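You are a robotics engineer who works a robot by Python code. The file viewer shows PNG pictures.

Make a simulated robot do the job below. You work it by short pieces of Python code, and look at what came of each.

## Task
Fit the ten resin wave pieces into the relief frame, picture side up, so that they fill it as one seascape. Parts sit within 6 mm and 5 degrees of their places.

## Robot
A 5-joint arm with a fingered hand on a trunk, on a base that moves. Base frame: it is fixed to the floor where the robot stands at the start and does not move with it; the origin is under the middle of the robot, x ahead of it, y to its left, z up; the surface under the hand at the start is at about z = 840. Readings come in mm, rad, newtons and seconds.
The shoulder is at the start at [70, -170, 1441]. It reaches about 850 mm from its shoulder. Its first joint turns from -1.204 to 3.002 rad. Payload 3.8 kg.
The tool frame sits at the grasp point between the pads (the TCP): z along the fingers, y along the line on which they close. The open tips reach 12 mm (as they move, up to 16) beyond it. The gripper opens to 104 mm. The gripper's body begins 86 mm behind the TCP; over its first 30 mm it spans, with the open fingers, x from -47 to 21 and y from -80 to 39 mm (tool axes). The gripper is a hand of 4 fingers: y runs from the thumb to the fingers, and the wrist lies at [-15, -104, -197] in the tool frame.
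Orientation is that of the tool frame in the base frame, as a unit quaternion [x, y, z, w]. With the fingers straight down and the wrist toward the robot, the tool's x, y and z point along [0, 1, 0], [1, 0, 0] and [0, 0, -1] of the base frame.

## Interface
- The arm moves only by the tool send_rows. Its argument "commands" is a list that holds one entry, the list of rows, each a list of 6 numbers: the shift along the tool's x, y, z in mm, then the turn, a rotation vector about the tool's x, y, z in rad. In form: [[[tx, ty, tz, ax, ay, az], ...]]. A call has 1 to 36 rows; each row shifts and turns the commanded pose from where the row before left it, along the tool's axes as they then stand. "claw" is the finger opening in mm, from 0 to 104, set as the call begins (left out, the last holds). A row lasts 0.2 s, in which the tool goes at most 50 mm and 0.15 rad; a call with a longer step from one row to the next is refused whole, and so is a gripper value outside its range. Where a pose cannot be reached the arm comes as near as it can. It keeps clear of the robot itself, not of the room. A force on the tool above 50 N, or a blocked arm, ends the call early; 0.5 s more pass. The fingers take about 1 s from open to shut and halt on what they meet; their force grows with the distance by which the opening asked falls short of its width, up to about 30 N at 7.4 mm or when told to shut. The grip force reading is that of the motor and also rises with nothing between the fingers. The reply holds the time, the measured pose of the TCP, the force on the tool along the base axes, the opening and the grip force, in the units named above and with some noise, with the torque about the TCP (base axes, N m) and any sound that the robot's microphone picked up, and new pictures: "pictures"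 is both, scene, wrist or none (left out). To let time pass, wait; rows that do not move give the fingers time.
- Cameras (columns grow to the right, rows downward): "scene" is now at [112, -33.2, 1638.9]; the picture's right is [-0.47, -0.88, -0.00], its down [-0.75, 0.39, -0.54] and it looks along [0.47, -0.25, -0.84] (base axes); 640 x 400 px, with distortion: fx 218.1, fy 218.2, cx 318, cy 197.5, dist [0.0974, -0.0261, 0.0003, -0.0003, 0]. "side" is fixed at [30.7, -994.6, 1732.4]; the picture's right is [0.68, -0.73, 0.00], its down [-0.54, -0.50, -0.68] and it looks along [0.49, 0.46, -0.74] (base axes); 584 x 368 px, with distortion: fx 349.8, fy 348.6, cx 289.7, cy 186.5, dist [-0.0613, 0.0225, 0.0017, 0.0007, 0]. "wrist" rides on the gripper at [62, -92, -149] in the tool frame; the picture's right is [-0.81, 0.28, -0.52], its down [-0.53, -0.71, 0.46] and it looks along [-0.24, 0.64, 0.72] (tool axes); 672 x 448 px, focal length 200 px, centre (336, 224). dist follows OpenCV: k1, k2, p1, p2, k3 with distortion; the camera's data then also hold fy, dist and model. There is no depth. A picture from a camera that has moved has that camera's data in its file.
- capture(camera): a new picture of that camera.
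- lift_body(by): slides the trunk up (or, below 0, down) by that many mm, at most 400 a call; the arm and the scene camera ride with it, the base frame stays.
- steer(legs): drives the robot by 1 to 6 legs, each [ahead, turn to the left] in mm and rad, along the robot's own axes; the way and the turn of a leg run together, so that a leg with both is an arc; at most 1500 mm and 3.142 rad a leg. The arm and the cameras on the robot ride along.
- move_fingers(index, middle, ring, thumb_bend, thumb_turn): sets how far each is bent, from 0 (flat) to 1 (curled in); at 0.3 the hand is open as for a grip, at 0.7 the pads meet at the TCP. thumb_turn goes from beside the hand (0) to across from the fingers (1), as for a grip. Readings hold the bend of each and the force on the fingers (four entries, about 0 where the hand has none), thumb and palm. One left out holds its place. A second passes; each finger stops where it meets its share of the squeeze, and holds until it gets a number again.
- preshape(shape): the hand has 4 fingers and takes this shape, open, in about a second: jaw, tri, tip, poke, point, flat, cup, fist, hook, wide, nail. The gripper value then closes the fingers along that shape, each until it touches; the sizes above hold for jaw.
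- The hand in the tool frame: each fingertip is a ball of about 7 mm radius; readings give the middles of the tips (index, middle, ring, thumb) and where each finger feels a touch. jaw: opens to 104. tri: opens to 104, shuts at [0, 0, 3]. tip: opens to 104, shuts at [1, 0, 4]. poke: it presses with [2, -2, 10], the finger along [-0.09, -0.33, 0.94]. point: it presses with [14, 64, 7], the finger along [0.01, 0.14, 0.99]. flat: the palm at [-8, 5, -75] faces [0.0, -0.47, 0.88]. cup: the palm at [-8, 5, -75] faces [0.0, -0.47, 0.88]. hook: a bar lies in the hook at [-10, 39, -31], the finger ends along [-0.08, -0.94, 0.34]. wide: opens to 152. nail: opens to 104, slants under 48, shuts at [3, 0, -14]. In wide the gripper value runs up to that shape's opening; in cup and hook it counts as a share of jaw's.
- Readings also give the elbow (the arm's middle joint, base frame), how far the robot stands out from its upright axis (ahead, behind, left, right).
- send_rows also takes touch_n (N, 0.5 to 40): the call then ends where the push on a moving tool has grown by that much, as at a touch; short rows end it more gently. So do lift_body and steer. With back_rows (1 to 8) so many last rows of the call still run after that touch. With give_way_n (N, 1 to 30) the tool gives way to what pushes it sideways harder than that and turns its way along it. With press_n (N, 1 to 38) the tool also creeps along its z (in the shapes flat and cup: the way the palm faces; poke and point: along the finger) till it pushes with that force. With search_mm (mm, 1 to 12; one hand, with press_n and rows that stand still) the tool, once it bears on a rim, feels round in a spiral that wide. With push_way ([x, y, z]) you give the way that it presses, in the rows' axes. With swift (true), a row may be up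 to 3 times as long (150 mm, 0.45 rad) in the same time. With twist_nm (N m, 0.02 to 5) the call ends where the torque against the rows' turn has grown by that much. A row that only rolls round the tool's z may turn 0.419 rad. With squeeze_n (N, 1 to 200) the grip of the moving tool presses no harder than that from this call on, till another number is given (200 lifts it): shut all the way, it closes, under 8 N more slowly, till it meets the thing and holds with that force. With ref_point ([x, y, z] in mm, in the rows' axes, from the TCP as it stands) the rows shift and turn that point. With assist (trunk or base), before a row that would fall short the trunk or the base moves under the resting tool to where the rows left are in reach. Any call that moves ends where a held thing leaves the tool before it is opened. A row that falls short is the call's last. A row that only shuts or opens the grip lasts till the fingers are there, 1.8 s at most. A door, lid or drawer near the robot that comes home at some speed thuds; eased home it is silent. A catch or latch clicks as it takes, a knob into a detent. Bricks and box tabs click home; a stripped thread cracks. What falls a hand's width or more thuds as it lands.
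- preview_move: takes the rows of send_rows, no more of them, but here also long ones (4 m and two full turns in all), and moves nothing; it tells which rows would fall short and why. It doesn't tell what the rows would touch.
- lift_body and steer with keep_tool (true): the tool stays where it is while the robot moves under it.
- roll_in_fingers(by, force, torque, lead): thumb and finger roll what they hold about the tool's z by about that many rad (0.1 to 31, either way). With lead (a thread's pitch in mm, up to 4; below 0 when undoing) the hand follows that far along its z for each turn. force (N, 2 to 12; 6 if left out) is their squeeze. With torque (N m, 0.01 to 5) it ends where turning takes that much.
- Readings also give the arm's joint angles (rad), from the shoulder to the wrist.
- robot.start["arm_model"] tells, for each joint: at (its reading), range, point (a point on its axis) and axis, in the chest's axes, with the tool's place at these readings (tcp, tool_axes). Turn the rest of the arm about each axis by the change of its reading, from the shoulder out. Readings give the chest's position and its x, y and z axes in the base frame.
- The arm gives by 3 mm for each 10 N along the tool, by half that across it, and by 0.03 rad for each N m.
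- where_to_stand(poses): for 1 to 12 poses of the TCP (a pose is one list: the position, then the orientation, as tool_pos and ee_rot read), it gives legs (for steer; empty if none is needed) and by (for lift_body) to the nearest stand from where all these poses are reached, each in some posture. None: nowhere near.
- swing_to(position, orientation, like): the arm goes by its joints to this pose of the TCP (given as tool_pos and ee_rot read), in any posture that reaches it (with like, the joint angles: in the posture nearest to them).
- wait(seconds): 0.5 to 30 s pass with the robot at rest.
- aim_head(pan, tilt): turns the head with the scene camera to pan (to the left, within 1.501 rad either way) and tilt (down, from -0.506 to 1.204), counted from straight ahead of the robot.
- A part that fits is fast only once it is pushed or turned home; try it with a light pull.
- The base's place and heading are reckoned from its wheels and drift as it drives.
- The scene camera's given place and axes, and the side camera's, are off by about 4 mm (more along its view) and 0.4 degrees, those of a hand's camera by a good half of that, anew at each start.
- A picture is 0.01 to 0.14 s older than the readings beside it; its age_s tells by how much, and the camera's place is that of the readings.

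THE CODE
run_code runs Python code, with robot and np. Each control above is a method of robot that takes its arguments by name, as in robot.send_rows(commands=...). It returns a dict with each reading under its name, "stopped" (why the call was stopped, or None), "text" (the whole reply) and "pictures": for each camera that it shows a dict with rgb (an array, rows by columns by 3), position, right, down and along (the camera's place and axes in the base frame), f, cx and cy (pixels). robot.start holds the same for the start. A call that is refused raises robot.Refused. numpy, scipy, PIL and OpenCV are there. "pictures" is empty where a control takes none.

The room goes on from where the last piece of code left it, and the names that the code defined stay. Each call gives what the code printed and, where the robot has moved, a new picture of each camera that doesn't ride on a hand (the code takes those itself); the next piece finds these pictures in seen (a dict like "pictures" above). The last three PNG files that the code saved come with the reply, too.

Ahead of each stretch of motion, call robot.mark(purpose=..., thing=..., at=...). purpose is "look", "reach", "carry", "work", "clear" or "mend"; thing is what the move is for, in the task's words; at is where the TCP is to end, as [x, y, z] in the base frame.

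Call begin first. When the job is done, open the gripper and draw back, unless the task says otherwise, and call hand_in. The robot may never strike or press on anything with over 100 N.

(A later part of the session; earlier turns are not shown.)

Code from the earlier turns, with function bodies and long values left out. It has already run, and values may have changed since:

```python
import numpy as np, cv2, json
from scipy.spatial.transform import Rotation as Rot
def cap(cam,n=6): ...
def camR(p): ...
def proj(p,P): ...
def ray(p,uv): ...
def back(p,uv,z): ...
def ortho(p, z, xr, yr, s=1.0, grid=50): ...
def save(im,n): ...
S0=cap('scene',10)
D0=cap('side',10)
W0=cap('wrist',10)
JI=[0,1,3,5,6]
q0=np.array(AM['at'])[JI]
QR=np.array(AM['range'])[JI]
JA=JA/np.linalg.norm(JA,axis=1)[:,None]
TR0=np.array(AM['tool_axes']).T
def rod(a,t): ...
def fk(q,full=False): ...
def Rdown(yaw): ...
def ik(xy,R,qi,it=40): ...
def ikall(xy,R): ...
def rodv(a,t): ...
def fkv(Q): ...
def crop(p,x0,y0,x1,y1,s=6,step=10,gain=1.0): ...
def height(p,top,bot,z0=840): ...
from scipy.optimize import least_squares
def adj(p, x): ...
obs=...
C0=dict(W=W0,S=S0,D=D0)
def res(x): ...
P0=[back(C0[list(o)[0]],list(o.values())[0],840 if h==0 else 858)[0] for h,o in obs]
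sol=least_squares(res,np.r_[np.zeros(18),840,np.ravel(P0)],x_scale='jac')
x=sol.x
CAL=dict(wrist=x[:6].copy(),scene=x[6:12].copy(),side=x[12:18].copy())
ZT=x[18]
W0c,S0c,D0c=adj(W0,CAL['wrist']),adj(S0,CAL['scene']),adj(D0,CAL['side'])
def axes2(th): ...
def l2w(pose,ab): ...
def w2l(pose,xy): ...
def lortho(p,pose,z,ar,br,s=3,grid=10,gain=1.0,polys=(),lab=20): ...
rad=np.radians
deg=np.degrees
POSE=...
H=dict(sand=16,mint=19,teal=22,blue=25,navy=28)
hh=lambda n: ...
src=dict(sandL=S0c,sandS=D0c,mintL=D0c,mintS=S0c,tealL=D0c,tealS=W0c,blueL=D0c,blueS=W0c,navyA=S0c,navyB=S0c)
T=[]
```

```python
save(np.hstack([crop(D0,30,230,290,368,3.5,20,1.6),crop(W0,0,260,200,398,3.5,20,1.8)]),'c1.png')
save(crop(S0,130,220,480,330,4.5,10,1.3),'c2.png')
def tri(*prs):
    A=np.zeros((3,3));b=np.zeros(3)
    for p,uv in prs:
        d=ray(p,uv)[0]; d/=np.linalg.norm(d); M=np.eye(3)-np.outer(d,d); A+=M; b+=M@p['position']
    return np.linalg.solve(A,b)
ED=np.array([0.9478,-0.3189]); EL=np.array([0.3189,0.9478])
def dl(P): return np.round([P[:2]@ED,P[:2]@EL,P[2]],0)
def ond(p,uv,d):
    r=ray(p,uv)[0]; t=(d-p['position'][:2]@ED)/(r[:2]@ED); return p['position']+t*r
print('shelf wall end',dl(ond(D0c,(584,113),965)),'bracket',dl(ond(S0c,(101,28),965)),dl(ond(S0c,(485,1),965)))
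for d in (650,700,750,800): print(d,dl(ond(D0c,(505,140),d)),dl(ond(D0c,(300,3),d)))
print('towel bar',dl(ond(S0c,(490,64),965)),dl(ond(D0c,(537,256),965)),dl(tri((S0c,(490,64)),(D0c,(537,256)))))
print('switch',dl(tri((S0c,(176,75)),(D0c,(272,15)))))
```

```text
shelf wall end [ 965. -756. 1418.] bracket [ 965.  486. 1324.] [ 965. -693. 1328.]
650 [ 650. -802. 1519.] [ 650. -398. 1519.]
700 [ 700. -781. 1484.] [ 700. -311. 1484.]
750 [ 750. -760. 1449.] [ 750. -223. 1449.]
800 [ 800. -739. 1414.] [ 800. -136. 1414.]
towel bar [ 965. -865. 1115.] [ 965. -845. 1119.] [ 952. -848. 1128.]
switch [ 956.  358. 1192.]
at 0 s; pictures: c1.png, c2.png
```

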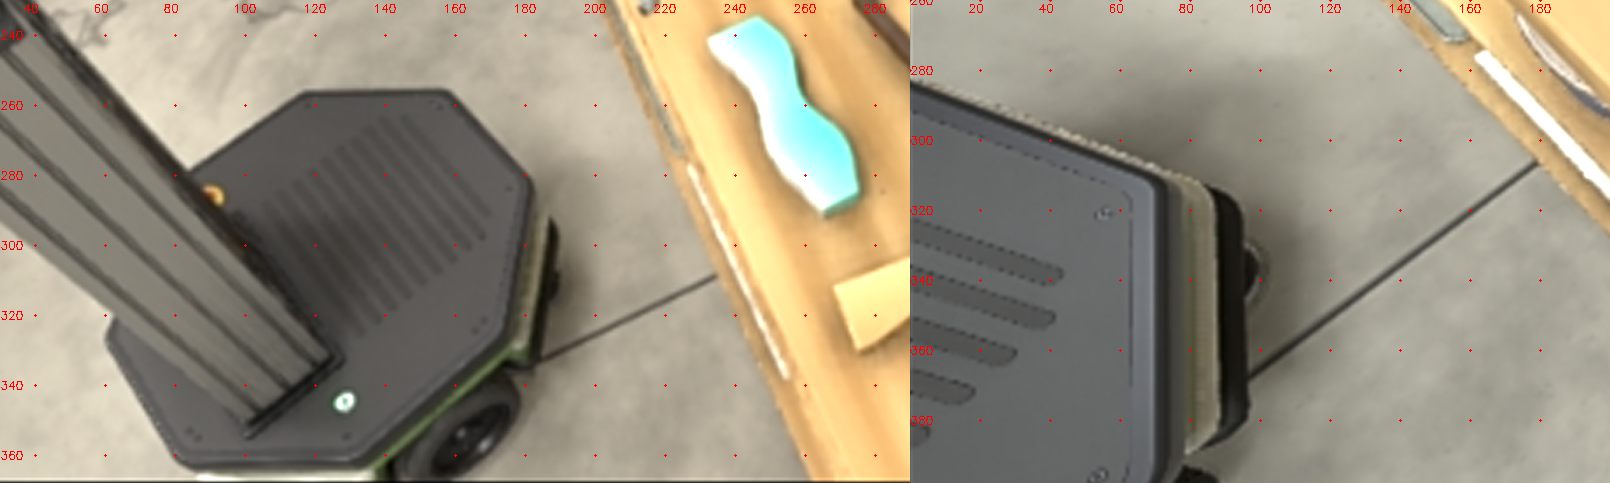

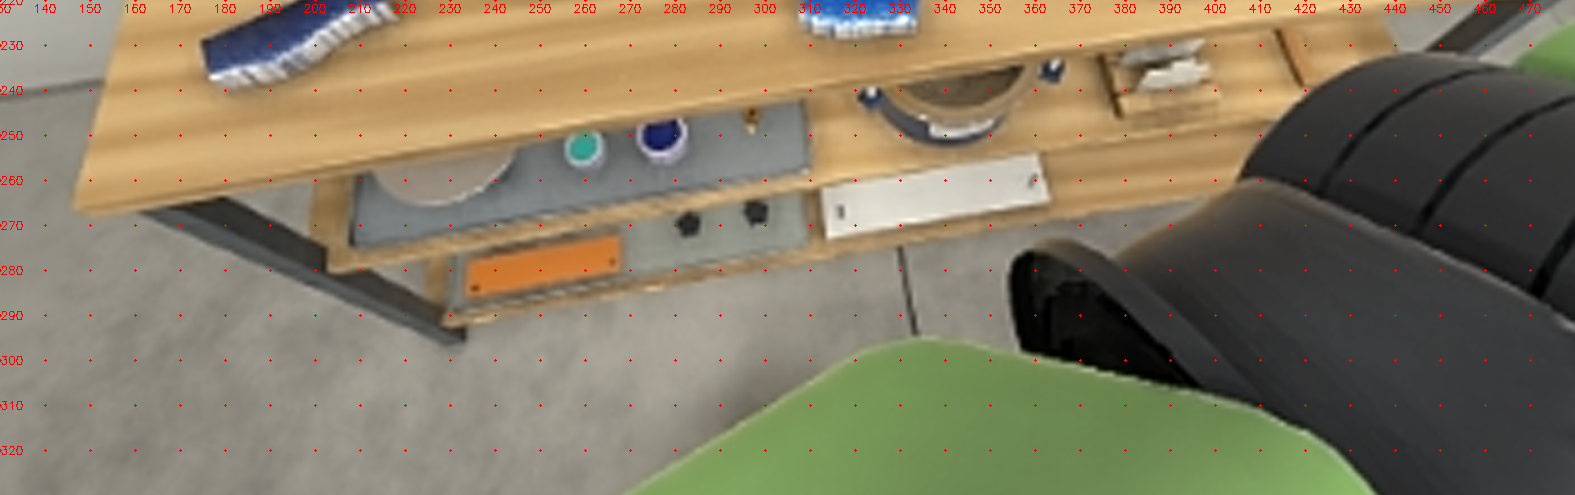

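```python
print('leg foot',dl(back(S0c,(231,297),0)[0]))
for z in (100,150,200): print('low shelf',z,dl(back(S0c,(229,291),z)[0]),dl(back(S0c,(380,266),z)[0]))
for z in (400,450,500): print('mid shelf',z,dl(back(S0c,(203,279),z)[0]))
for z in (220,260,300):
    print(z,back(D0c,[(117,255.5),(158,255.5),(183,284),(174,329),(133,362),(83,362),(60,326)],z)[:,:2].round(0).tolist())
print(tri((D0c,(183,284)),(W0c,(75,310))),tri((D0c,(188,293)),(W0c,(93,315))),tri((D0c,(183,335)),(W0c,(95,382))))
# analytic table of upright poses
g0=np.arange(QR[0,0],QR[0,1],0.035); g1=np.arange(QR[1,0],QR[1,1],0.035); g2=np.arange(0.15,QR[2,1],0.05)
G=np.stack(np.meshgrid(g0,g1,g2,indexing='ij'),-1).reshape(-1,3)
Q=np.c_[G,np.zeros(len(G)),np.zeros(len(G))]
p,R,pts,axs=fkv(Q); n=axs[:,3]; f=axs[:,4]; g=np.cross(n,f)
amp=np.hypot(f[:,2],g[:,2]); ph=np.arctan2(g[:,2],f[:,2]); rz=JA[4][2]
m=amp>abs(rz); out=[]
for sg in (1,-1):
    q3=(ph[m]+sg*np.arccos(rz/amp[m])+np.pi)%(2*np.pi)-np.pi
    Q2=np.c_[G[m],q3,np.zeros(m.sum())]; Q2=Q2[np.abs(q3)<2.0]
    p,R,pts,axs=fkv(Q2); r=axs[:,4]; z=R[:,:,2]; tz=np.array([0,0,-1.])
    zp=z-r*np.sum(z*r,1)[:,None]; tp=tz-r*(r@tz)[:,None]
    Q2[:,4]=np.arctan2(np.sum(np.cross(zp,tp)*r,1),np.sum(zp*tp,1)); out.append(Q2[np.abs(Q2[:,4])<3.0])
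Q=np.vstack(out); p,R,pts,axs=fkv(Q)
J=np.concatenate([np.cross(axs,p[:,None]-pts)[...,:2]/300,axs],-1)
sv=np.linalg.svd(J,compute_uv=False)[:,-1]
ok=(p[:,2]>-600)&(pts[:,2,2]-p[:,2]>170)
DB=dict(Q=Q[ok],p=p[ok],yaw=np.arctan2(R[ok,1,1],R[ok,0,1]),el=pts[ok,2],wr=pts[ok,3],sv=sv[ok])
DB['mg']=np.minimum(DB['Q']-QR[:,0],QR[:,1]-DB['Q']).min(1)
print(ok.sum(),R[:,2,2].max(),np.percentile(DB['sv'],[10,50,90]))
tiles=[]
for yw in (-140,-120,-100,-80,-60,-40,-20,0,20,40,60,80,100,120,130):
    im=np.full((400,320,3),255,np.uint8)
    m=(np.abs((deg(DB['yaw'])-yw+180)%360-180)<2.5)&(DB['mg']>0.06)
    for x in range(-400,1000,200): cv2.line(im,(0,int((900-x)/3.5)),(320,int((900-x)/3.5)),(220,220,220))
    for y in range(-1000,400,200): cv2.line(im,(int((200-y)/3.5),0),(int((200-y)/3.5),400),(220,220,220))
    for P,s_ in zip(DB['p'][m],DB['sv'][m]):
        c=cv2.applyColorMap(np.uint8([[np.clip((P[2]+600)/700*255,0,255)]]),cv2.COLORMAP_JET)[0,0][::-1] if s_>0.05 else (170,170,170)
        cv2.circle(im,(int((200-P[1])/3.5),int((900-P[0])/3.5)),2 if s_>0.05 else 1,tuple(int(v) for v in c),-1)
    cv2.circle(im,(int(200/3.5),int(900/3.5)),int(300/3.5),(0,0,0)); cv2.circle(im,(int(370/3.5),int(830/3.5)),4,(0,0,0),-1)
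    cv2.putText(im,str(yw),(5,20),0,0.6,(0,0,0),2); im[:,-1]=0; im[-1]=0
    tiles.append(im)
save(np.vstack([np.hstack(tiles[i:i+5]) for i in (0,5,10)]),'map.png')
```

```text
leg foot [436. 541.   0.]
low shelf 100 [454. 523. 100.] [ 441. -486.  100.]
low shelf 150 [443. 506. 150.] [ 431. -470.  150.]
low shelf 200 [431. 489. 200.] [ 420. -454.  200.]
mid shelf 400 [472. 558. 400.]
mid shelf 450 [458. 535. 450.]
mid shelf 500 [443. 513. 500.]
220 [[101.0, 278.0], [246.0, 125.0], [242.0, -96.0], [88.0, -244.0], [-108.0, -235.0], [-254.0, -85.0], [-257.0, 133.0]]
260 [[99.0, 245.0], [240.0, 96.0], [236.0, -120.0], [87.0, -264.0], [-104.0, -255.0], [-246.0, -109.0], [-250.0, 103.0]]
300 [[97.0, 211.0], [235.0, 66.0], [230.0, -144.0], [85.0, -284.0], [-101.0, -275.0], [-239.0, -133.0], [-242.0, 73.0]]
[246.687 -75.536 184.606] [247.291 -96.586 118.183] [ 106.619 -230.827   84.05 ]
113059 -1.000000044316198 [0.022 0.13  0.331]
at 0 s; pictures: map.png
```

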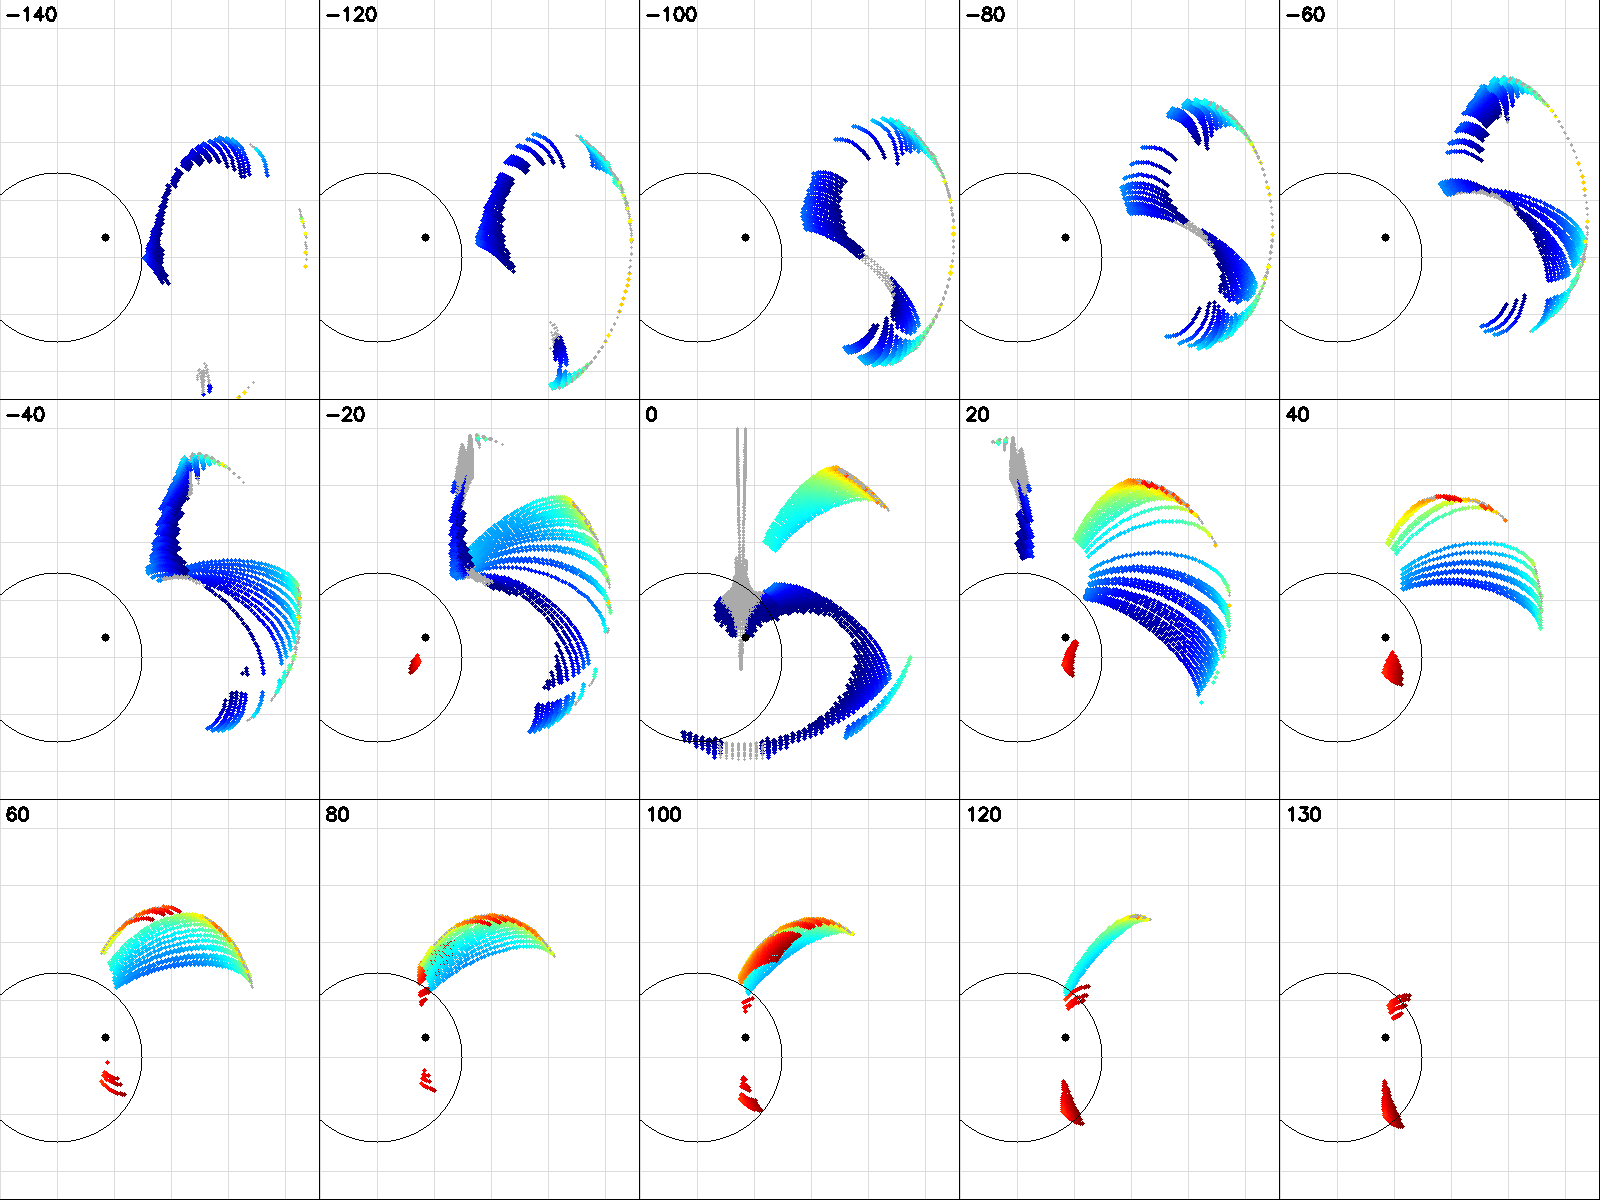

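```python
def ang_about(ax,u,v):
    up=u-ax*np.sum(u*ax,-1,keepdims=True); vp=v-ax*np.sum(v*ax,-1,keepdims=True)
    return np.arctan2(np.sum(np.cross(up,vp)*ax,-1),np.sum(up*vp,-1))
wrap=lambda a:(a+np.pi)%(2*np.pi)-np.pi
def family(Rt,n0=260,n2=70):
    r=Rt@(TR0.T@JA[4]); outs=[]
    a=np.linspace(QR[0,0],1.6,n0); R0=rodv(JA[0],a-q0[0]); a1=R0@JA[1]; nn=R0@JA[2]
    for sg in (1,-1):
        n=sg*np.cross(a1,r); n/=np.linalg.norm(n,axis=1)[:,None]
        b=wrap(q0[1]+ang_about(a1,nn,n)); m=(b>QR[1,0])&(b<QR[1,1])
        if not m.any(): continue
        e=np.linspace(0.1,QR[2,1],n2)
        Q=np.zeros((m.sum()*n2,5)); Q[:,0]=np.repeat(a[m],n2); Q[:,1]=np.repeat(b[m],n2); Q[:,2]=np.tile(e,m.sum())
        p,R,pts,axs=fkv(Q); Q[:,3]=ang_about(axs[:,3],axs[:,4],r[None])
        p,R,pts,axs=fkv(Q); Q[:,4]=ang_about(axs[:,4],R[:,:,2],Rt[:,2][None])
        outs.append(Q[(np.abs(Q[:,3])<QR[3,1])&(np.abs(Q[:,4])<QR[4,1])])
    Q=np.vstack(outs); p,R,pts,axs=fkv(Q); return Q,p,pts,axs
def qual(q):
    p,R,pts,axs=fk(q,True); J=np.vstack([np.cross(axs,p-pts).T[:2]/300,axs.T])
    return dict(z=round(p[2]),sv=round(np.linalg.svd(J,compute_uv=False)[-1],3),mg=round(np.minimum(q-QR[:,0],QR[:,1]-q).min(),2),el=round(pts[2,2]-p[2]))
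def solve(xy,Rt,fam=None):
    Q,p,pts,axs=fam if fam is not None else family(Rt)
    d=np.linalg.norm(p[:,:2]-xy,axis=1); out=[]; tried=[]
    for i in np.argsort(d)[:40]:
        if d[i]>25: break
        if any(np.abs(Q[i]-t).max()<0.25 for t in tried): continue
        tried.append(Q[i]); r=ik(xy,Rt,Q[i],15)
        if r is not None and not any(np.abs(r[0]-o).max()<0.03 for o in out): out.append(r[0])
    return out
FR=np.array([549.4,-706,rad(-10.14)])
SLOT=dict(sandL=(-57,-87),sandS=(94,-85),mintS=(-94,-42),mintL=(56,-41),tealL=(-62,3),tealS=(88,3),blueS=(-99,46),blueL=(52,45),navyA=(-70,90),navyB=(82,90))
HL=np.arctan2(EL[1],EL[0])
def lane_opts(xy,yaw,hd=HL,db=90,step=40,show=True):
    Rt=Rdown(yaw-hd); fam=family(Rt); c,s=np.cos(hd),np.sin(hd); res=[]
    for lb in np.arange(-1300,900,step):
        b=db*ED+lb*EL; d=np.array(xy)-b; rel=np.array([c*d[0]+s*d[1],-s*d[0]+c*d[1]])
        for q in solve(rel,Rt,fam):
            k=qual(q)
            if k['el']>130 and k['z']>-600 and k['mg']>0.04 and k['sv']>0.03: res.append((lb,rel.round(),q.round(2),k))
    return res
def summ(res): return ' '.join(f"[{lb} x{int(rel[0])} z{k['z']} s{k['sv']:.2f} r{q[4]:.1f}]" for lb,rel,q,k in res)
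for n in POSE:
    print(n,'PICK',dl(np.r_[POSE[n][:2],0])[:2]); 
    print('   n:',summ(lane_opts(POSE[n][:2],POSE[n][2])))
    print('   f:',summ(lane_opts(POSE[n][:2],POSE[n][2]+np.pi)))
    xy=l2w(FR,SLOT[n]); print(n,'PLACE',dl(np.r_[xy,0])[:2])
    print('   n:',summ(lane_opts(xy,FR[2])))
    print('   f:',summ(lane_opts(xy,FR[2]+np.pi)))
```

```text
sandL PICK [589. 152.]
   n: [-300 x452 z-424 s0.17 r1.4] [-260 x412 z-483 s0.20 r1.5] [-220 x372 z-522 s0.21 r1.6] [-180 x332 z-549 s0.21 r1.7] [-140 x292 z-566 s0.20 r1.8] [-100 x252 z-576 s0.20 r1.8] [-60 x212 z-578 s0.19 r1.9] [-20 x172 z-571 s0.17 r2.1] [20 x132 z-552 s0.13 r2.2]
   f: [-300 x452 z-206 s0.16 r0.8] [-260 x412 z-301 s0.28 r0.7]
sandL PLACE [ 651. -450.]
   n: [-980 x530 z-360 s0.11 r1.1] [-940 x490 z-465 s0.17 r1.2] [-900 x450 z-522 s0.17 r1.3] [-860 x410 z-562 s0.16 r1.4] [-820 x370 z-590 s0.16 r1.5] [-580 x130 z-570 s0.06 r2.2]
   f: 
sandS PICK [ 520. -611.]
   n: [-1100 x489 z-422 s0.13 r2.8]
   f: [-1220 x609 z-282 s0.34 r2.5] [-1180 x569 z-313 s0.37 r2.5] [-1140 x529 z-339 s0.36 r2.3] [-1100 x489 z-362 s0.34 r2.2] [-1060 x449 z-383 s0.31 r2.1] [-1020 x409 z-407 s0.28 r1.9] [-980 x369 z-433 s0.25 r1.7] [-940 x329 z-464 s0.23 r1.5] [-900 x289 z-501 s0.22 r1.3] [-860 x249 z-540 s0.21 r1.1] [-820 x209 z-579 s0.21 r1.0]
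sandS PLACE [ 676. -599.]
   n: [-1140 x541 z-326 s0.07 r1.1] [-1100 x501 z-459 s0.16 r1.2] [-1060 x461 z-523 s0.16 r1.3] [-1020 x421 z-566 s0.15 r1.3] [-980 x381 z-598 s0.14 r1.4]
   f: 
mintL PICK [ 498. -429.]
   n: [-780 x351 z-417 s0.19 r1.6] [-740 x311 z-447 s0.22 r1.7] [-700 x271 z-465 s0.23 r1.8] [-660 x231 z-472 s0.24 r1.9] [-620 x191 z-469 s0.22 r2.1] [-580 x151 z-455 s0.15 r2.3]
   f: [-900 x471 z-213 s0.20 r0.9] [-900 x471 z-4 s0.22 r1.1] [-860 x431 z-308 s0.33 r0.8] [-820 x391 z-364 s0.38 r0.7]
mintL PLACE [ 714. -555.]
   n: [-1060 x505 z-460 s0.15 r1.1] [-1020 x465 z-526 s0.14 r1.2] [-980 x425 z-573 s0.12 r1.2]
   f: 
mintS PICK [732. 343.]
   n: 
   f: [-180 x523 z-216 s0.18 r2.1] [-140 x483 z-281 s0.26 r2.0] [-20 x363 z-401 s0.35 r1.7] [60 x283 z-459 s0.38 r1.5] [100 x243 z-482 s0.39 r1.4] [220 x123 z-531 s0.37 r1.1] [380 x-37 z-527 s0.29 r1.0] [420 x-77 z-506 s0.25 r0.9] [460 x-117 z-470 s0.20 r0.9]
mintS PLACE [ 690. -407.]
   n: [-940 x533 z-379 s0.12 r1.1] [-900 x493 z-480 s0.15 r1.2] [-860 x453 z-538 s0.15 r1.3] [-820 x413 z-580 s0.13 r1.3]
   f: 
tealL PICK [885. -84.]
   n: 
   f: [-500 x416 z-282 s0.06 r0.8] [-500 x416 z-213 s0.07 r0.7] [100 x-184 z-418 s0.19 r2.4]
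tealL PLACE [ 740. -432.]
   n: [-940 x508 z-444 s0.14 r1.1] [-900 x468 z-516 s0.13 r1.1] [-860 x428 z-565 s0.10 r1.2] [-500 x68 z-570 s0.03 r2.2]
   f: 
tealS PICK [670. 109.]
   n: [-380 x489 z-412 s0.15 r1.3] [-340 x449 z-494 s0.18 r1.4] [-300 x409 z-546 s0.17 r1.5] [-260 x369 z-583 s0.16 r1.6]
   f: 
tealS PLACE [ 762. -581.]
   n: [-1100 x519 z-391 s0.13 r1.0] [-1060 x479 z-482 s0.13 r1.0] [-1020 x439 z-536 s0.11 r1.1] [-980 x399 z-572 s0.08 r1.1]
   f: 
blueL PICK [833. 191.]
   n: [-260 x451 z-405 s0.17 r0.8] [220 x-30 z-531 s0.12 r2.3] [260 x-70 z-546 s0.12 r2.2] [300 x-110 z-546 s0.12 r2.1] [340 x-150 z-529 s0.14 r2.1]
   f: 
blueL PLACE [ 798. -539.]
   n: [-1020 x481 z-430 s0.15 r0.9] [-540 x1 z-573 s0.07 r2.2] [-420 x-119 z-587 s0.11 r1.9]
   f: 
blueS PICK [490. -65.]
   n: [-300 x235 z-476 s0.21 r2.0] [-260 x195 z-490 s0.22 r2.1] [-220 x155 z-494 s0.22 r2.2] [-180 x115 z-488 s0.21 r2.4]
   f: [-540 x475 z46 s0.28 r1.5] [-540 x475 z-240 s0.26 r1.1] [-500 x435 z-317 s0.35 r1.0] [-460 x395 z-368 s0.39 r0.9] [-420 x355 z-406 s0.41 r0.8]
blueS PLACE [ 777. -389.]
   n: [-900 x511 z-396 s0.14 r0.9] [-860 x471 z-479 s0.13 r1.0] [-820 x431 z-527 s0.10 r1.0] [-420 x31 z-574 s0.06 r2.2]
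   f: 
navyA PICK [727. 460.]
   n: [380 x80 z-534 s0.36 r1.0] [420 x40 z-535 s0.34 r1.0]
   f: [100 x360 z-367 s0.10 r2.3]
navyA PLACE [ 825. -411.]
   n: [-900 x489 z-351 s0.14 r0.8] [-420 x9 z-531 s0.12 r2.3] [-380 x-31 z-554 s0.11 r2.2] [-340 x-71 z-564 s0.11 r2.1] [-300 x-111 z-557 s0.12 r2.0] [-260 x-151 z-532 s0.14 r2.0]
   f: 
navyB PICK [543. 401.]
   n: [-60 x461 z-440 s0.18 r1.2] [-20 x421 z-479 s0.20 r1.3] [20 x381 z-504 s0.21 r1.4] [60 x341 z-518 s0.21 r1.5] [100 x301 z-524 s0.20 r1.6] [140 x261 z-519 s0.18 r1.7] [180 x221 z-502 s0.13 r2.0]
   f: [-60 x461 z-239 s0.21 r0.6]
navyB PLACE [ 847. -562.]
   n: [-1020 x458 z-359 s0.17 r0.7] [-540 x-22 z-518 s0.15 r2.3] [-500 x-62 z-529 s0.14 r2.2] [-460 x-102 z-527 s0.14 r2.1] [-420 x-142 z-507 s0.16 r2.1]
   f:
at 0 s; pictures: none, as the robot has not moved
```

```python
def show(res,k=4):
    for lb,rel,q,kk in res[:k]:
        p,R,pts,axs=fk(q,True); print('  ',lb,rel,q,kk,'elbow',pts[2].round(),'wrist',pts[3].round())
for n in ('sandL','sandS','mintL'):
    print(n); show(lane_opts(POSE[n][:2],POSE[n][2]),3)
for n in ('sandL','tealS','navyB'):
    print(n,'place'); show(lane_opts(l2w(FR,SLOT[n]),FR[2]),3)
# best reach toward the wall for a given world yaw, over base headings
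def best_reach(yaw,mg=0.08,svm=0.08):
    out=[]
    for hd in np.arange(-40,181,10):
        Q,p,pts,axs=family(Rdown(yaw-rad(hd)),200,50)
        J=np.concatenate([np.cross(axs,p[:,None]-pts)[...,:2]/300,axs],-1); sv=np.linalg.svd(J,compute_uv=False)[:,-1]
        m=(np.minimum(Q-QR[:,0],QR[:,1]-Q).min(1)>mg)&(sv>svm)&(p[:,2]>-570)&(pts[:,2,2]-p[:,2]>130)
        if not m.any(): continue
        c,s=np.cos(rad(hd)),np.sin(rad(hd)); w=p[m,:2]@np.array([[c,s],[-s,c]]); i=np.argmax(w@ED)
        out.append(f"{hd}:{int(90+w[i]@ED)}")
    return ' '.join(out)
print('place flipped',best_reach(FR[2]+np.pi))
print('mintS n',best_reach(POSE['mintS'][2]))
print('tealL f',best_reach(POSE['tealL'][2]+np.pi))
print('place n',best_reach(FR[2]))
```

```text
sandL
   -300 [ 452. -499.] [ 0.2   0.65  1.56 -1.71  1.44] {'z': -424, 'sv': np.float64(0.175), 'mg': np.float64(0.29), 'el': 166} elbow [ 153. -375. -259.] wrist [ 435. -394. -228.]
   -260 [ 412. -499.] [ 0.04  0.65  1.55 -1.57  1.53] {'z': -483, 'sv': np.float64(0.202), 'mg': np.float64(0.43), 'el': 213} elbow [ 110. -375. -269.] wrist [ 394. -396. -286.]
   -220 [ 372. -499.] [-0.09  0.65  1.55 -1.47  1.61] {'z': -522, 'sv': np.float64(0.209), 'mg': np.float64(0.53), 'el': 250} elbow [  75. -375. -272.] wrist [ 354. -396. -325.]
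sandS
   -1100 [ 489. -430.] [ 1.07  0.42  0.19 -1.92  2.81] {'z': -422, 'sv': np.float64(0.128), 'mg': np.float64(0.09), 'el': 300} elbow [ 356. -308. -123.] wrist [ 595. -423. -226.]
mintL
   -780 [ 351. -408.] [-0.16  0.65  2.1  -1.92  1.6 ] {'z': -417, 'sv': np.float64(0.189), 'mg': np.float64(0.08), 'el': 147} elbow [  56. -375. -271.] wrist [ 327. -304. -220.]
   -740 [ 311. -408.] [-0.32  0.68  2.12 -1.82  1.71] {'z': -447, 'sv': np.float64(0.216), 'mg': np.float64(0.19), 'el': 188} elbow [  15. -383. -260.] wrist [ 289. -306. -250.]
   -700 [ 271. -408.] [-0.48  0.72  2.16 -1.74  1.82] {'z': -465, 'sv': np.float64(0.232), 'mg': np.float64(0.27), 'el': 224} elbow [ -22. -393. -240.] wrist [ 248. -305. -268.]
sandL place
   -980 [ 530. -561.] [ 0.53  0.68  1.23 -1.57  1.13] {'z': -360, 'sv': np.float64(0.109), 'mg': np.float64(0.44), 'el': 148} elbow [ 229. -383. -213.] wrist [ 499. -460. -165.]
   -940 [ 490. -561.] [ 0.34  0.65  1.16 -1.34  1.25] {'z': -465, 'sv': np.float64(0.168), 'mg': np.float64(0.67), 'el': 220} elbow [ 188. -375. -245.] wrist [ 459. -460. -267.]
   -900 [ 450. -561.] [ 0.21  0.64  1.13 -1.21  1.33] {'z': -522, 'sv': np.float64(0.17), 'mg': np.float64(0.8), 'el': 262} elbow [ 156. -372. -260.] wrist [ 419. -460. -325.]
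tealS place
   -1100 [ 519. -672.] [ 0.76  0.75  0.61 -1.12  0.96] {'z': -391, 'sv': np.float64(0.132), 'mg': np.float64(0.58), 'el': 233} elbow [ 263. -401. -160.] wrist [ 488. -571. -196.]
   -1060 [ 479. -672.] [ 0.67  0.72  0.43 -0.87  1.03] {'z': -482, 'sv': np.float64(0.132), 'mg': np.float64(0.39), 'el': 301} elbow [ 252. -393. -182.] wrist [ 449. -571. -284.]
   -1020 [ 439. -672.] [ 0.62  0.7   0.28 -0.68  1.06] {'z': -536, 'sv': np.float64(0.106), 'mg': np.float64(0.24), 'el': 343} elbow [ 245. -388. -194.] wrist [ 410. -569. -340.]
navyB place
   -1020 [ 458. -757.] [ 1.04  0.89  0.14 -0.84  0.71] {'z': -359, 'sv': np.float64(0.17), 'mg': np.float64(0.1), 'el': 278} elbow [ 269. -433.  -82.] wrist [ 429. -654. -164.]
   -540 [ -22. -757.] [-1.04  1.07  0.82  0.01  2.31] {'z': -518, 'sv': np.float64(0.147), 'mg': np.float64(0.11), 'el': 410} elbow [ -56. -467. -108.] wrist [ -50. -656. -321.]
   -500 [ -62. -757.] [-0.94  0.98  0.63  0.14  2.19] {'z': -529, 'sv': np.float64(0.139), 'mg': np.float64(0.21), 'el': 394} elbow [ -65. -451. -135.] wrist [ -92. -656. -332.]
place flipped -40:280 -30:402 -20:522 0:679 20:326 30:378 40:410 50:675 60:652 70:625 80:585 90:538 100:485 110:435 120:380 130:337 140:309 150:299 160:347 180:38
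mintS n -40:416 -30:501 -20:583 -10:659 0:728 10:787 20:834 30:869 40:890 50:900 60:900 70:886 80:871 90:284 100:264 110:210 120:150 130:93 140:38 150:-12 160:-53 170:-87 180:-115
tealL f -40:819 -30:618 -10:827 0:937 10:959 20:977 30:989 40:996 50:999 60:996 70:987 80:972 90:954 100:931 110:904 120:875 130:831 140:558 150:398 170:90
place n -40:652 -30:846 -20:711 0:887 10:946 20:966 30:979 40:988 50:990 60:988 70:979 80:966 90:945 100:922 110:896 120:867 130:835 140:773 150:435 160:266 180:-46
at 0 s; pictures: none, as the robot has not moved
```

```python
ST=robot.start
def upd(r,v=True):
    global ST; ST=r
    if v: print('t',r['t'],'stop',r['stopped'],'tcp',r['tool_pos'],'yaw/tilt',yawtilt(),'F',r['ft_force'],'w',r['gripper_width'],r['finger_force'],'base',r['robot x, y, heading'],'chestz',r['chest position'][2])
    return r
def Rtool(r=None): return Rot.from_quat((r or ST)['ee_rot']).as_matrix()
def yawtilt(r=None):
    R=Rtool(r); return np.round([deg(np.arctan2(R[1,1],R[0,1])),deg(R[2,0]),deg(R[2,1])],2).tolist()
def qnow(): return np.array(ST['joint angles'])[JI]
def chest(): return np.array(ST['chest position']),np.array(ST['chest axes']).T
def rows_from(poses):
    rows=[]
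    for (p1,R1),(p2,R2) in zip(poses[:-1],poses[1:]):
        rows.append([float(v) for v in np.r_[R1.T@(p2-p1),Rot.from_matrix(R1.T@R2).as_rotvec()]])
    return rows
def jpath(qs,mm=32,rr=0.11,dq=0.12,nmin=2):
    # smooth joint path through the given postures, eased at both ends
    qs=np.array(qs); seg=np.r_[0,np.cumsum(np.linalg.norm(np.diff(qs,axis=0),axis=1))+1e-9*np.arange(1,len(qs))]
    from scipy.interpolate import PchipInterpolator
    f=PchipInterpolator(seg/seg[-1],qs)
    for n in range(nmin,37):
        u=np.linspace(0,1,n+1); u=0.6*u+0.4*(0.5-0.5*np.cos(np.pi*u)); Qs=f(u); ps=[fk(q) for q in Qs]; rows=np.array(rows_from(ps))
        if np.linalg.norm(rows[:,:3],axis=1).max()<=mm and np.linalg.norm(rows[:,3:],axis=1).max()<=rr and np.abs(np.diff(Qs,axis=0)).max()<=dq: break
    return Qs,ps,rows.tolist()
def pinfo(Qs,ps):
    z=[p[2] for p,R in ps]; tl=[deg(np.arccos(min(1,-R[2,2]))) for p,R in ps]
    sv=[]
    for q in Qs:
        p,R,pts,axs=fk(q,True); sv.append(np.linalg.svd(np.vstack([np.cross(axs,p-pts).T/300,axs.T]),compute_uv=False)[-1])
    print('rows',len(Qs)-1,'z',round(z[0]),round(min(z)),round(max(z)),round(z[-1]),'tilt',round(max(tl),1),'sv',round(min(sv),3),'ymin',round(min(p[1] for p,R in ps)))
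def prev(rows):
    r=robot.preview_move(commands=[rows]); print(r['text'].split('\nfingertips')[0]); return r
Rt=Rdown(POSE['sandL'][2]-HL)
qa=solve(np.array([425,-509]),Rt); print(qa,[qual(q) for q in qa])
Qs,ps,rows=jpath([qnow(),qa[0]]); pinfo(Qs,ps); print(np.round([p for p,R in ps]).tolist()); prev(rows)
```

```text
[array([ 0.096,  0.647,  1.494, -1.561,  1.501])] [{'z': -478, 'sv': np.float64(0.198), 'mg': np.float64(0.45), 'el': 211}]
rows 20 z -460 -478 -439 -478 tilt 17.0 sv 0.223 ymin -606
[[348.0, -487.0, -460.0], [355.0, -498.0, -457.0], [363.0, -512.0, -454.0], [370.0, -526.0, -451.0], [377.0, -541.0, -447.0], [382.0, -556.0, -444.0], [387.0, -570.0, -441.0], [390.0, -583.0, -439.0], [391.0, -593.0, -439.0], [392.0, -601.0, -440.0], [393.0, -606.0, -442.0], [393.0, -606.0, -446.0], [394.0, -604.0, -451.0], [396.0, -598.0, -456.0], [398.0, -589.0, -461.0], [402.0, -577.0, -466.0], [406.0, -564.0, -470.0], [410.0, -550.0, -474.0], [415.0, -536.0, -476.0], [420.0, -522.0, -477.0], [425.0, -509.0, -478.0]]
every row is in reach
at 0 s; pictures: scene, side
```

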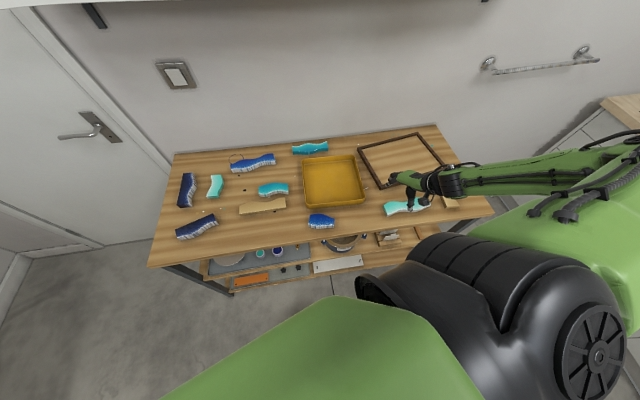

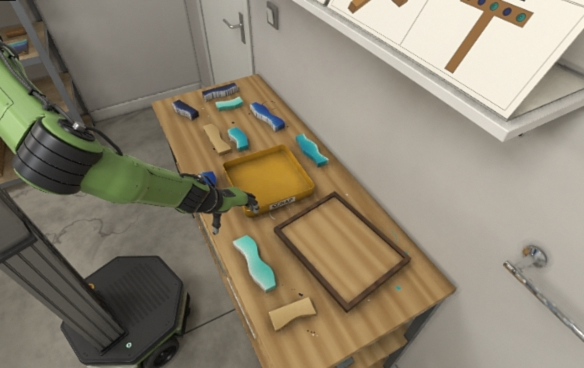

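```python
def wcap(n=8): return adj(cap('wrist',n),CAL['wrist'])
def basedl():
    x,y,h=ST['robot x, y, heading']; return np.array([np.array([x,y])@ED,np.array([x,y])@EL,deg(h)]).round(2)
robot.mark(purpose='reach',thing='long sand wave piece',at=[607,-44,862])
upd(robot.steer(legs=[[146,float(HL)]])); print(basedl())
W1=wcap(); q1=qnow(); ST1=ST
b=basedl()
upd(robot.steer(legs=[[float(152-425-b[1]),float(HL-rad(b[2]))]])); print(basedl())
W2=wcap(); ST2=ST
save(np.vstack([W1['rgb'],W2['rgb']]),'c1.png')
```

```text
t 3.6 stop None tcp [680.1, 261.4, 980.6] yaw/tilt [72.05, 0.02, 0.11] F [0.5, 0.1, 0.8] w 103.3 0.1 base [110.1, 78.0, 1.259] chestz 1441.8
[ 79.48 109.04  72.14]
t 6.5 stop None tcp [563.9, -116.7, 981.6] yaw/tilt [71.11, 0.0, 0.0] F [-0.2, -0.2, 0.9] w 103.3 0.0 base [-12.7, -289.6, 1.245] chestz 1441.4
[  80.32 -278.53   71.33]
at 6 s; pictures: scene, side, c1.png
```

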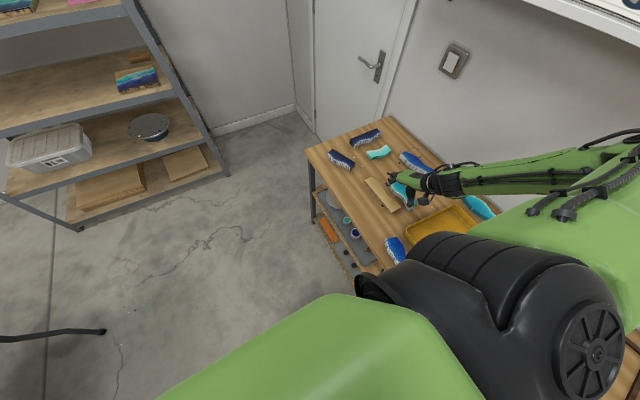

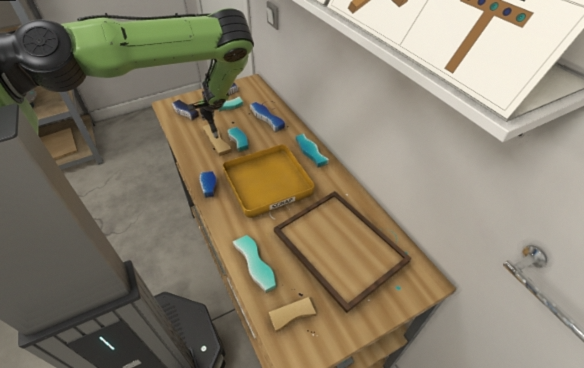

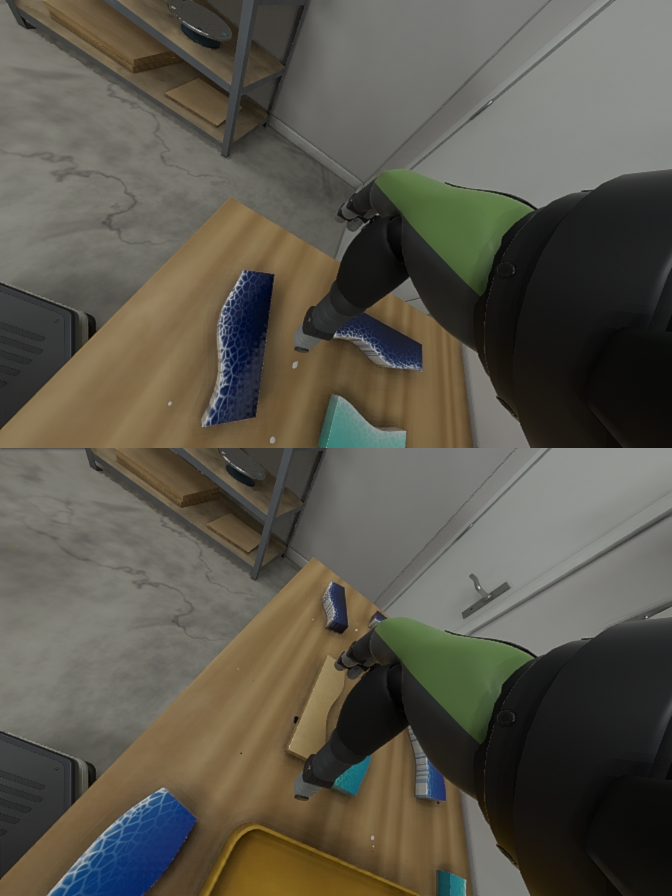

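```python
def rel(xy):
    c,R=chest(); return (R.T@(np.r_[xy[0],xy[1],c[2]]-c))[:2]
def hdg(): c,R=chest(); return np.arctan2(R[1,0],R[0,0])
def tips(): print('tips',ST['fingertips'],'bend',ST['bend'],'ff',ST['finger forces'])
upd(robot.preshape(shape='tri')); tips()
tg=l2w(POSE['sandL'],[3,-2])
qa=solve(rel(tg),Rdown(POSE['sandL'][2]-hdg())); print(qa,[qual(q) for q in qa])
Qs,ps,rows=jpath([qnow(),qa[0]]); pinfo(Qs,ps); r=prev(rows)
assert 'every row' in r['text']
upd(robot.send_rows(commands=[rows],claw=64)); tips(); print(tg,qnow())
W3=wcap(); save(crop(W3,0,0,672,448,2,0),'c1.png')
save(lortho(W3,POSE['sandL'],ZT+16,(-120,120),(-50,90),6,gain=1.3),'c2.png')
```

```text
t 7.4 stop None tcp [563.5, -117.2, 981.5] yaw/tilt [71.11, 0.0, 0.0] F [-0.7, 0.6, 0.2] w 102.1 0.1 base [-12.6, -289.6, 1.245] chestz 1439.7
tips [[8.0, 58.3, 2.9], [-8.4, 59.2, 3.4], [-24.5, -6.6, -52.2], [-0.2, -60.1, 1.1]] bend [0.31, 0.3, 0.93, 0.3, 0.97] ff [0.1, 0.0, 0.0, 0.1, 0.0, 0.1]
[array([ 0.1  ,  0.647,  1.532, -1.599,  1.494])] [{'z': -468, 'sv': np.float64(0.197), 'mg': np.float64(0.41), 'el': 201}]
rows 20 z -460 -468 -437 -468 tilt 17.1 sv 0.221 ymin -601
every row is in reach
t 11.9 stop None tcp [603.8, -46.3, 973.0] yaw/tilt [-17.82, -0.23, 0.12] F [-0.5, 0.1, 0.0] w 63.8 0.1 base [-12.6, -289.6, 1.245] chestz 1438.3
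tips [[8.9, 39.4, 3.1], [-7.3, 38.8, 4.7], [-25.2, -7.3, -55.1], [-0.1, -38.5, 2.6]] bend [0.45, 0.46, 0.95, 0.46, 0.99] ff [0.0, 0.1, 0.0, 0.0, 0.1, 0.1]
[604.183 -46.25 ] [ 0.098  0.649  1.539 -1.609  1.494]
at 12 s; pictures: scene, side, c1.png, c2.png
```

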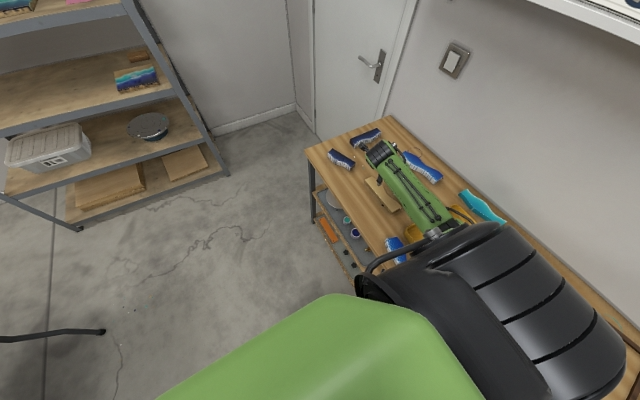

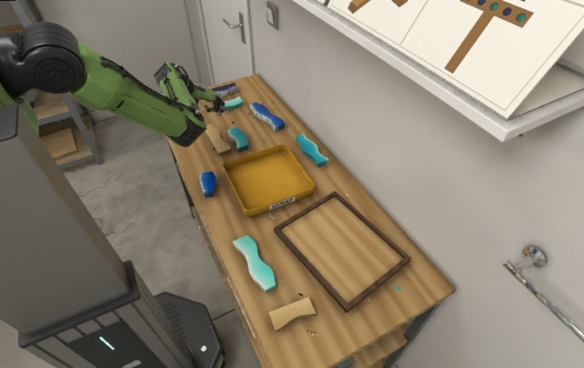

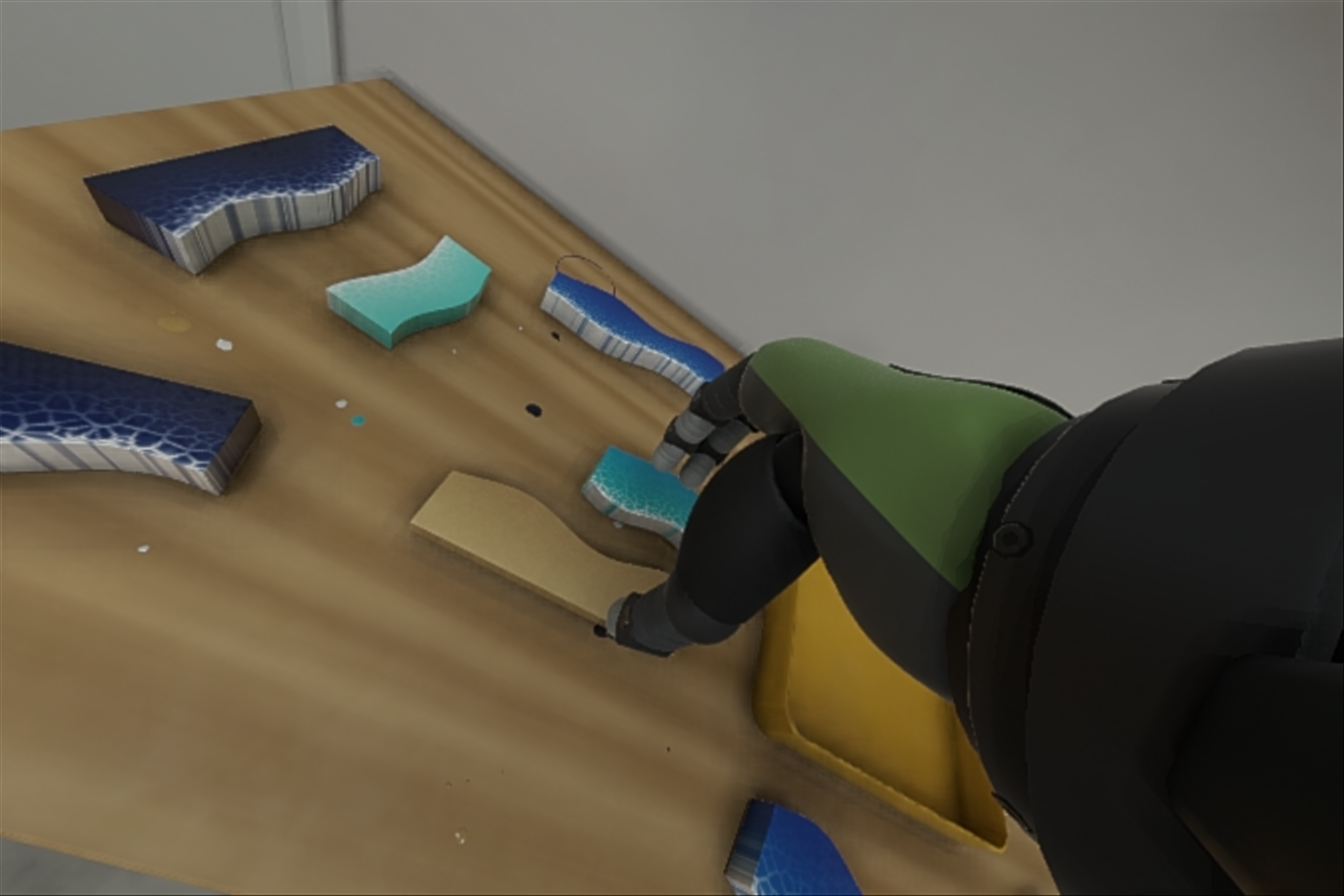

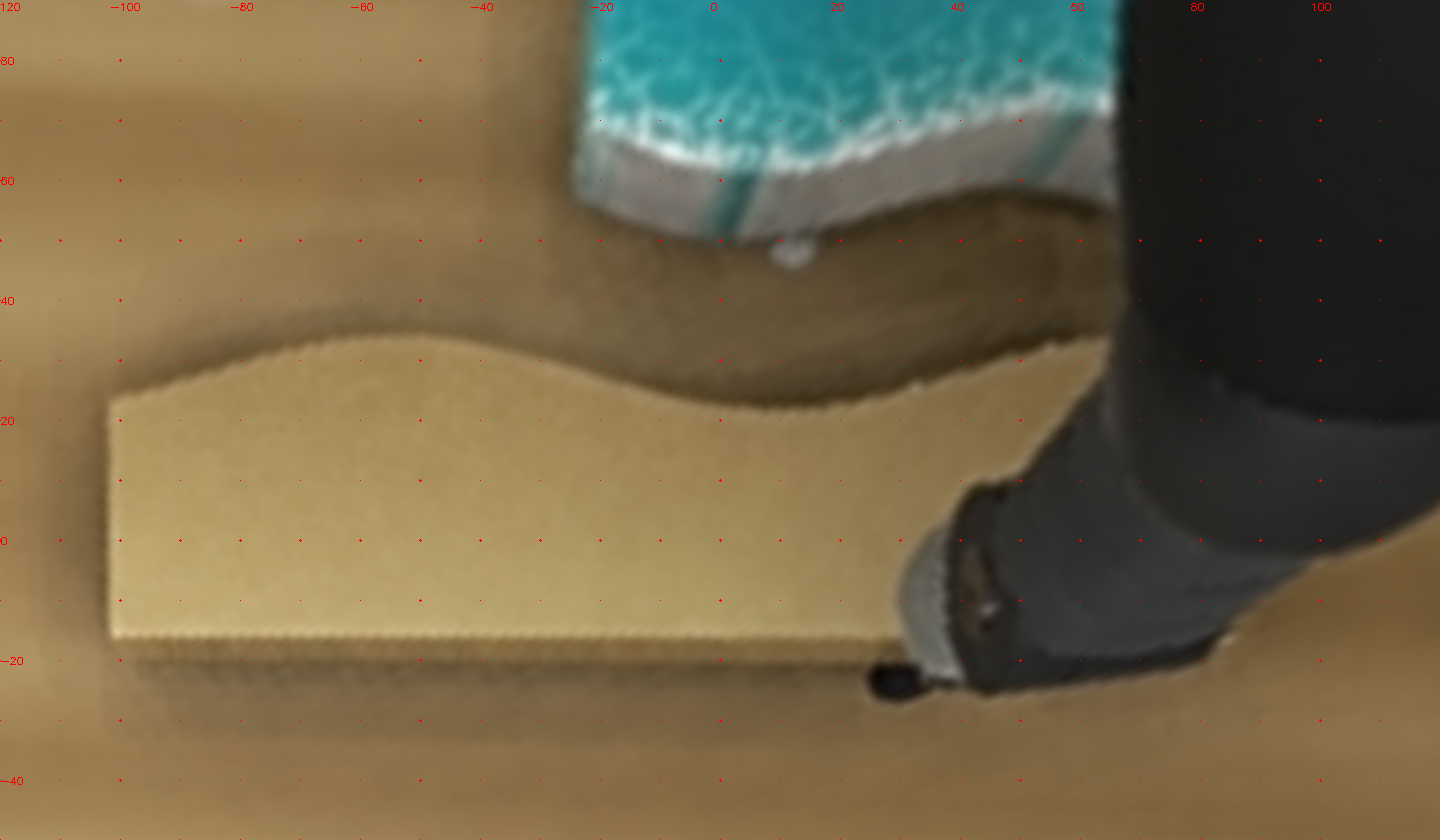

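```python
upd(robot.lift_body(by=-72))
W4=wcap(); 
save(np.hstack([ortho(W2,ZT,(400,900),(-300,300),1.3,50),ortho(W3,ZT,(400,900),(-300,300),1.3,50)]),'c1.png')
save(np.hstack([ortho(W4,ZT,(400,900),(-300,300),1.3,50),ortho(W1,ZT,(450,950),(-200,400),1.3,50)]),'c2.png')
save(crop(W4,0,0,672,448,2,0),'c3.png')
```

```text
t 13.3 stop None tcp [604.6, -46.3, 902.3] yaw/tilt [-17.82, -0.09, -0.07] F [0.3, 0.6, 0.0] w 63.8 0.1 base [-12.6, -289.6, 1.245] chestz 1371.6
at 14 s; pictures: scene, side, c1.png, c2.png, c3.png
```

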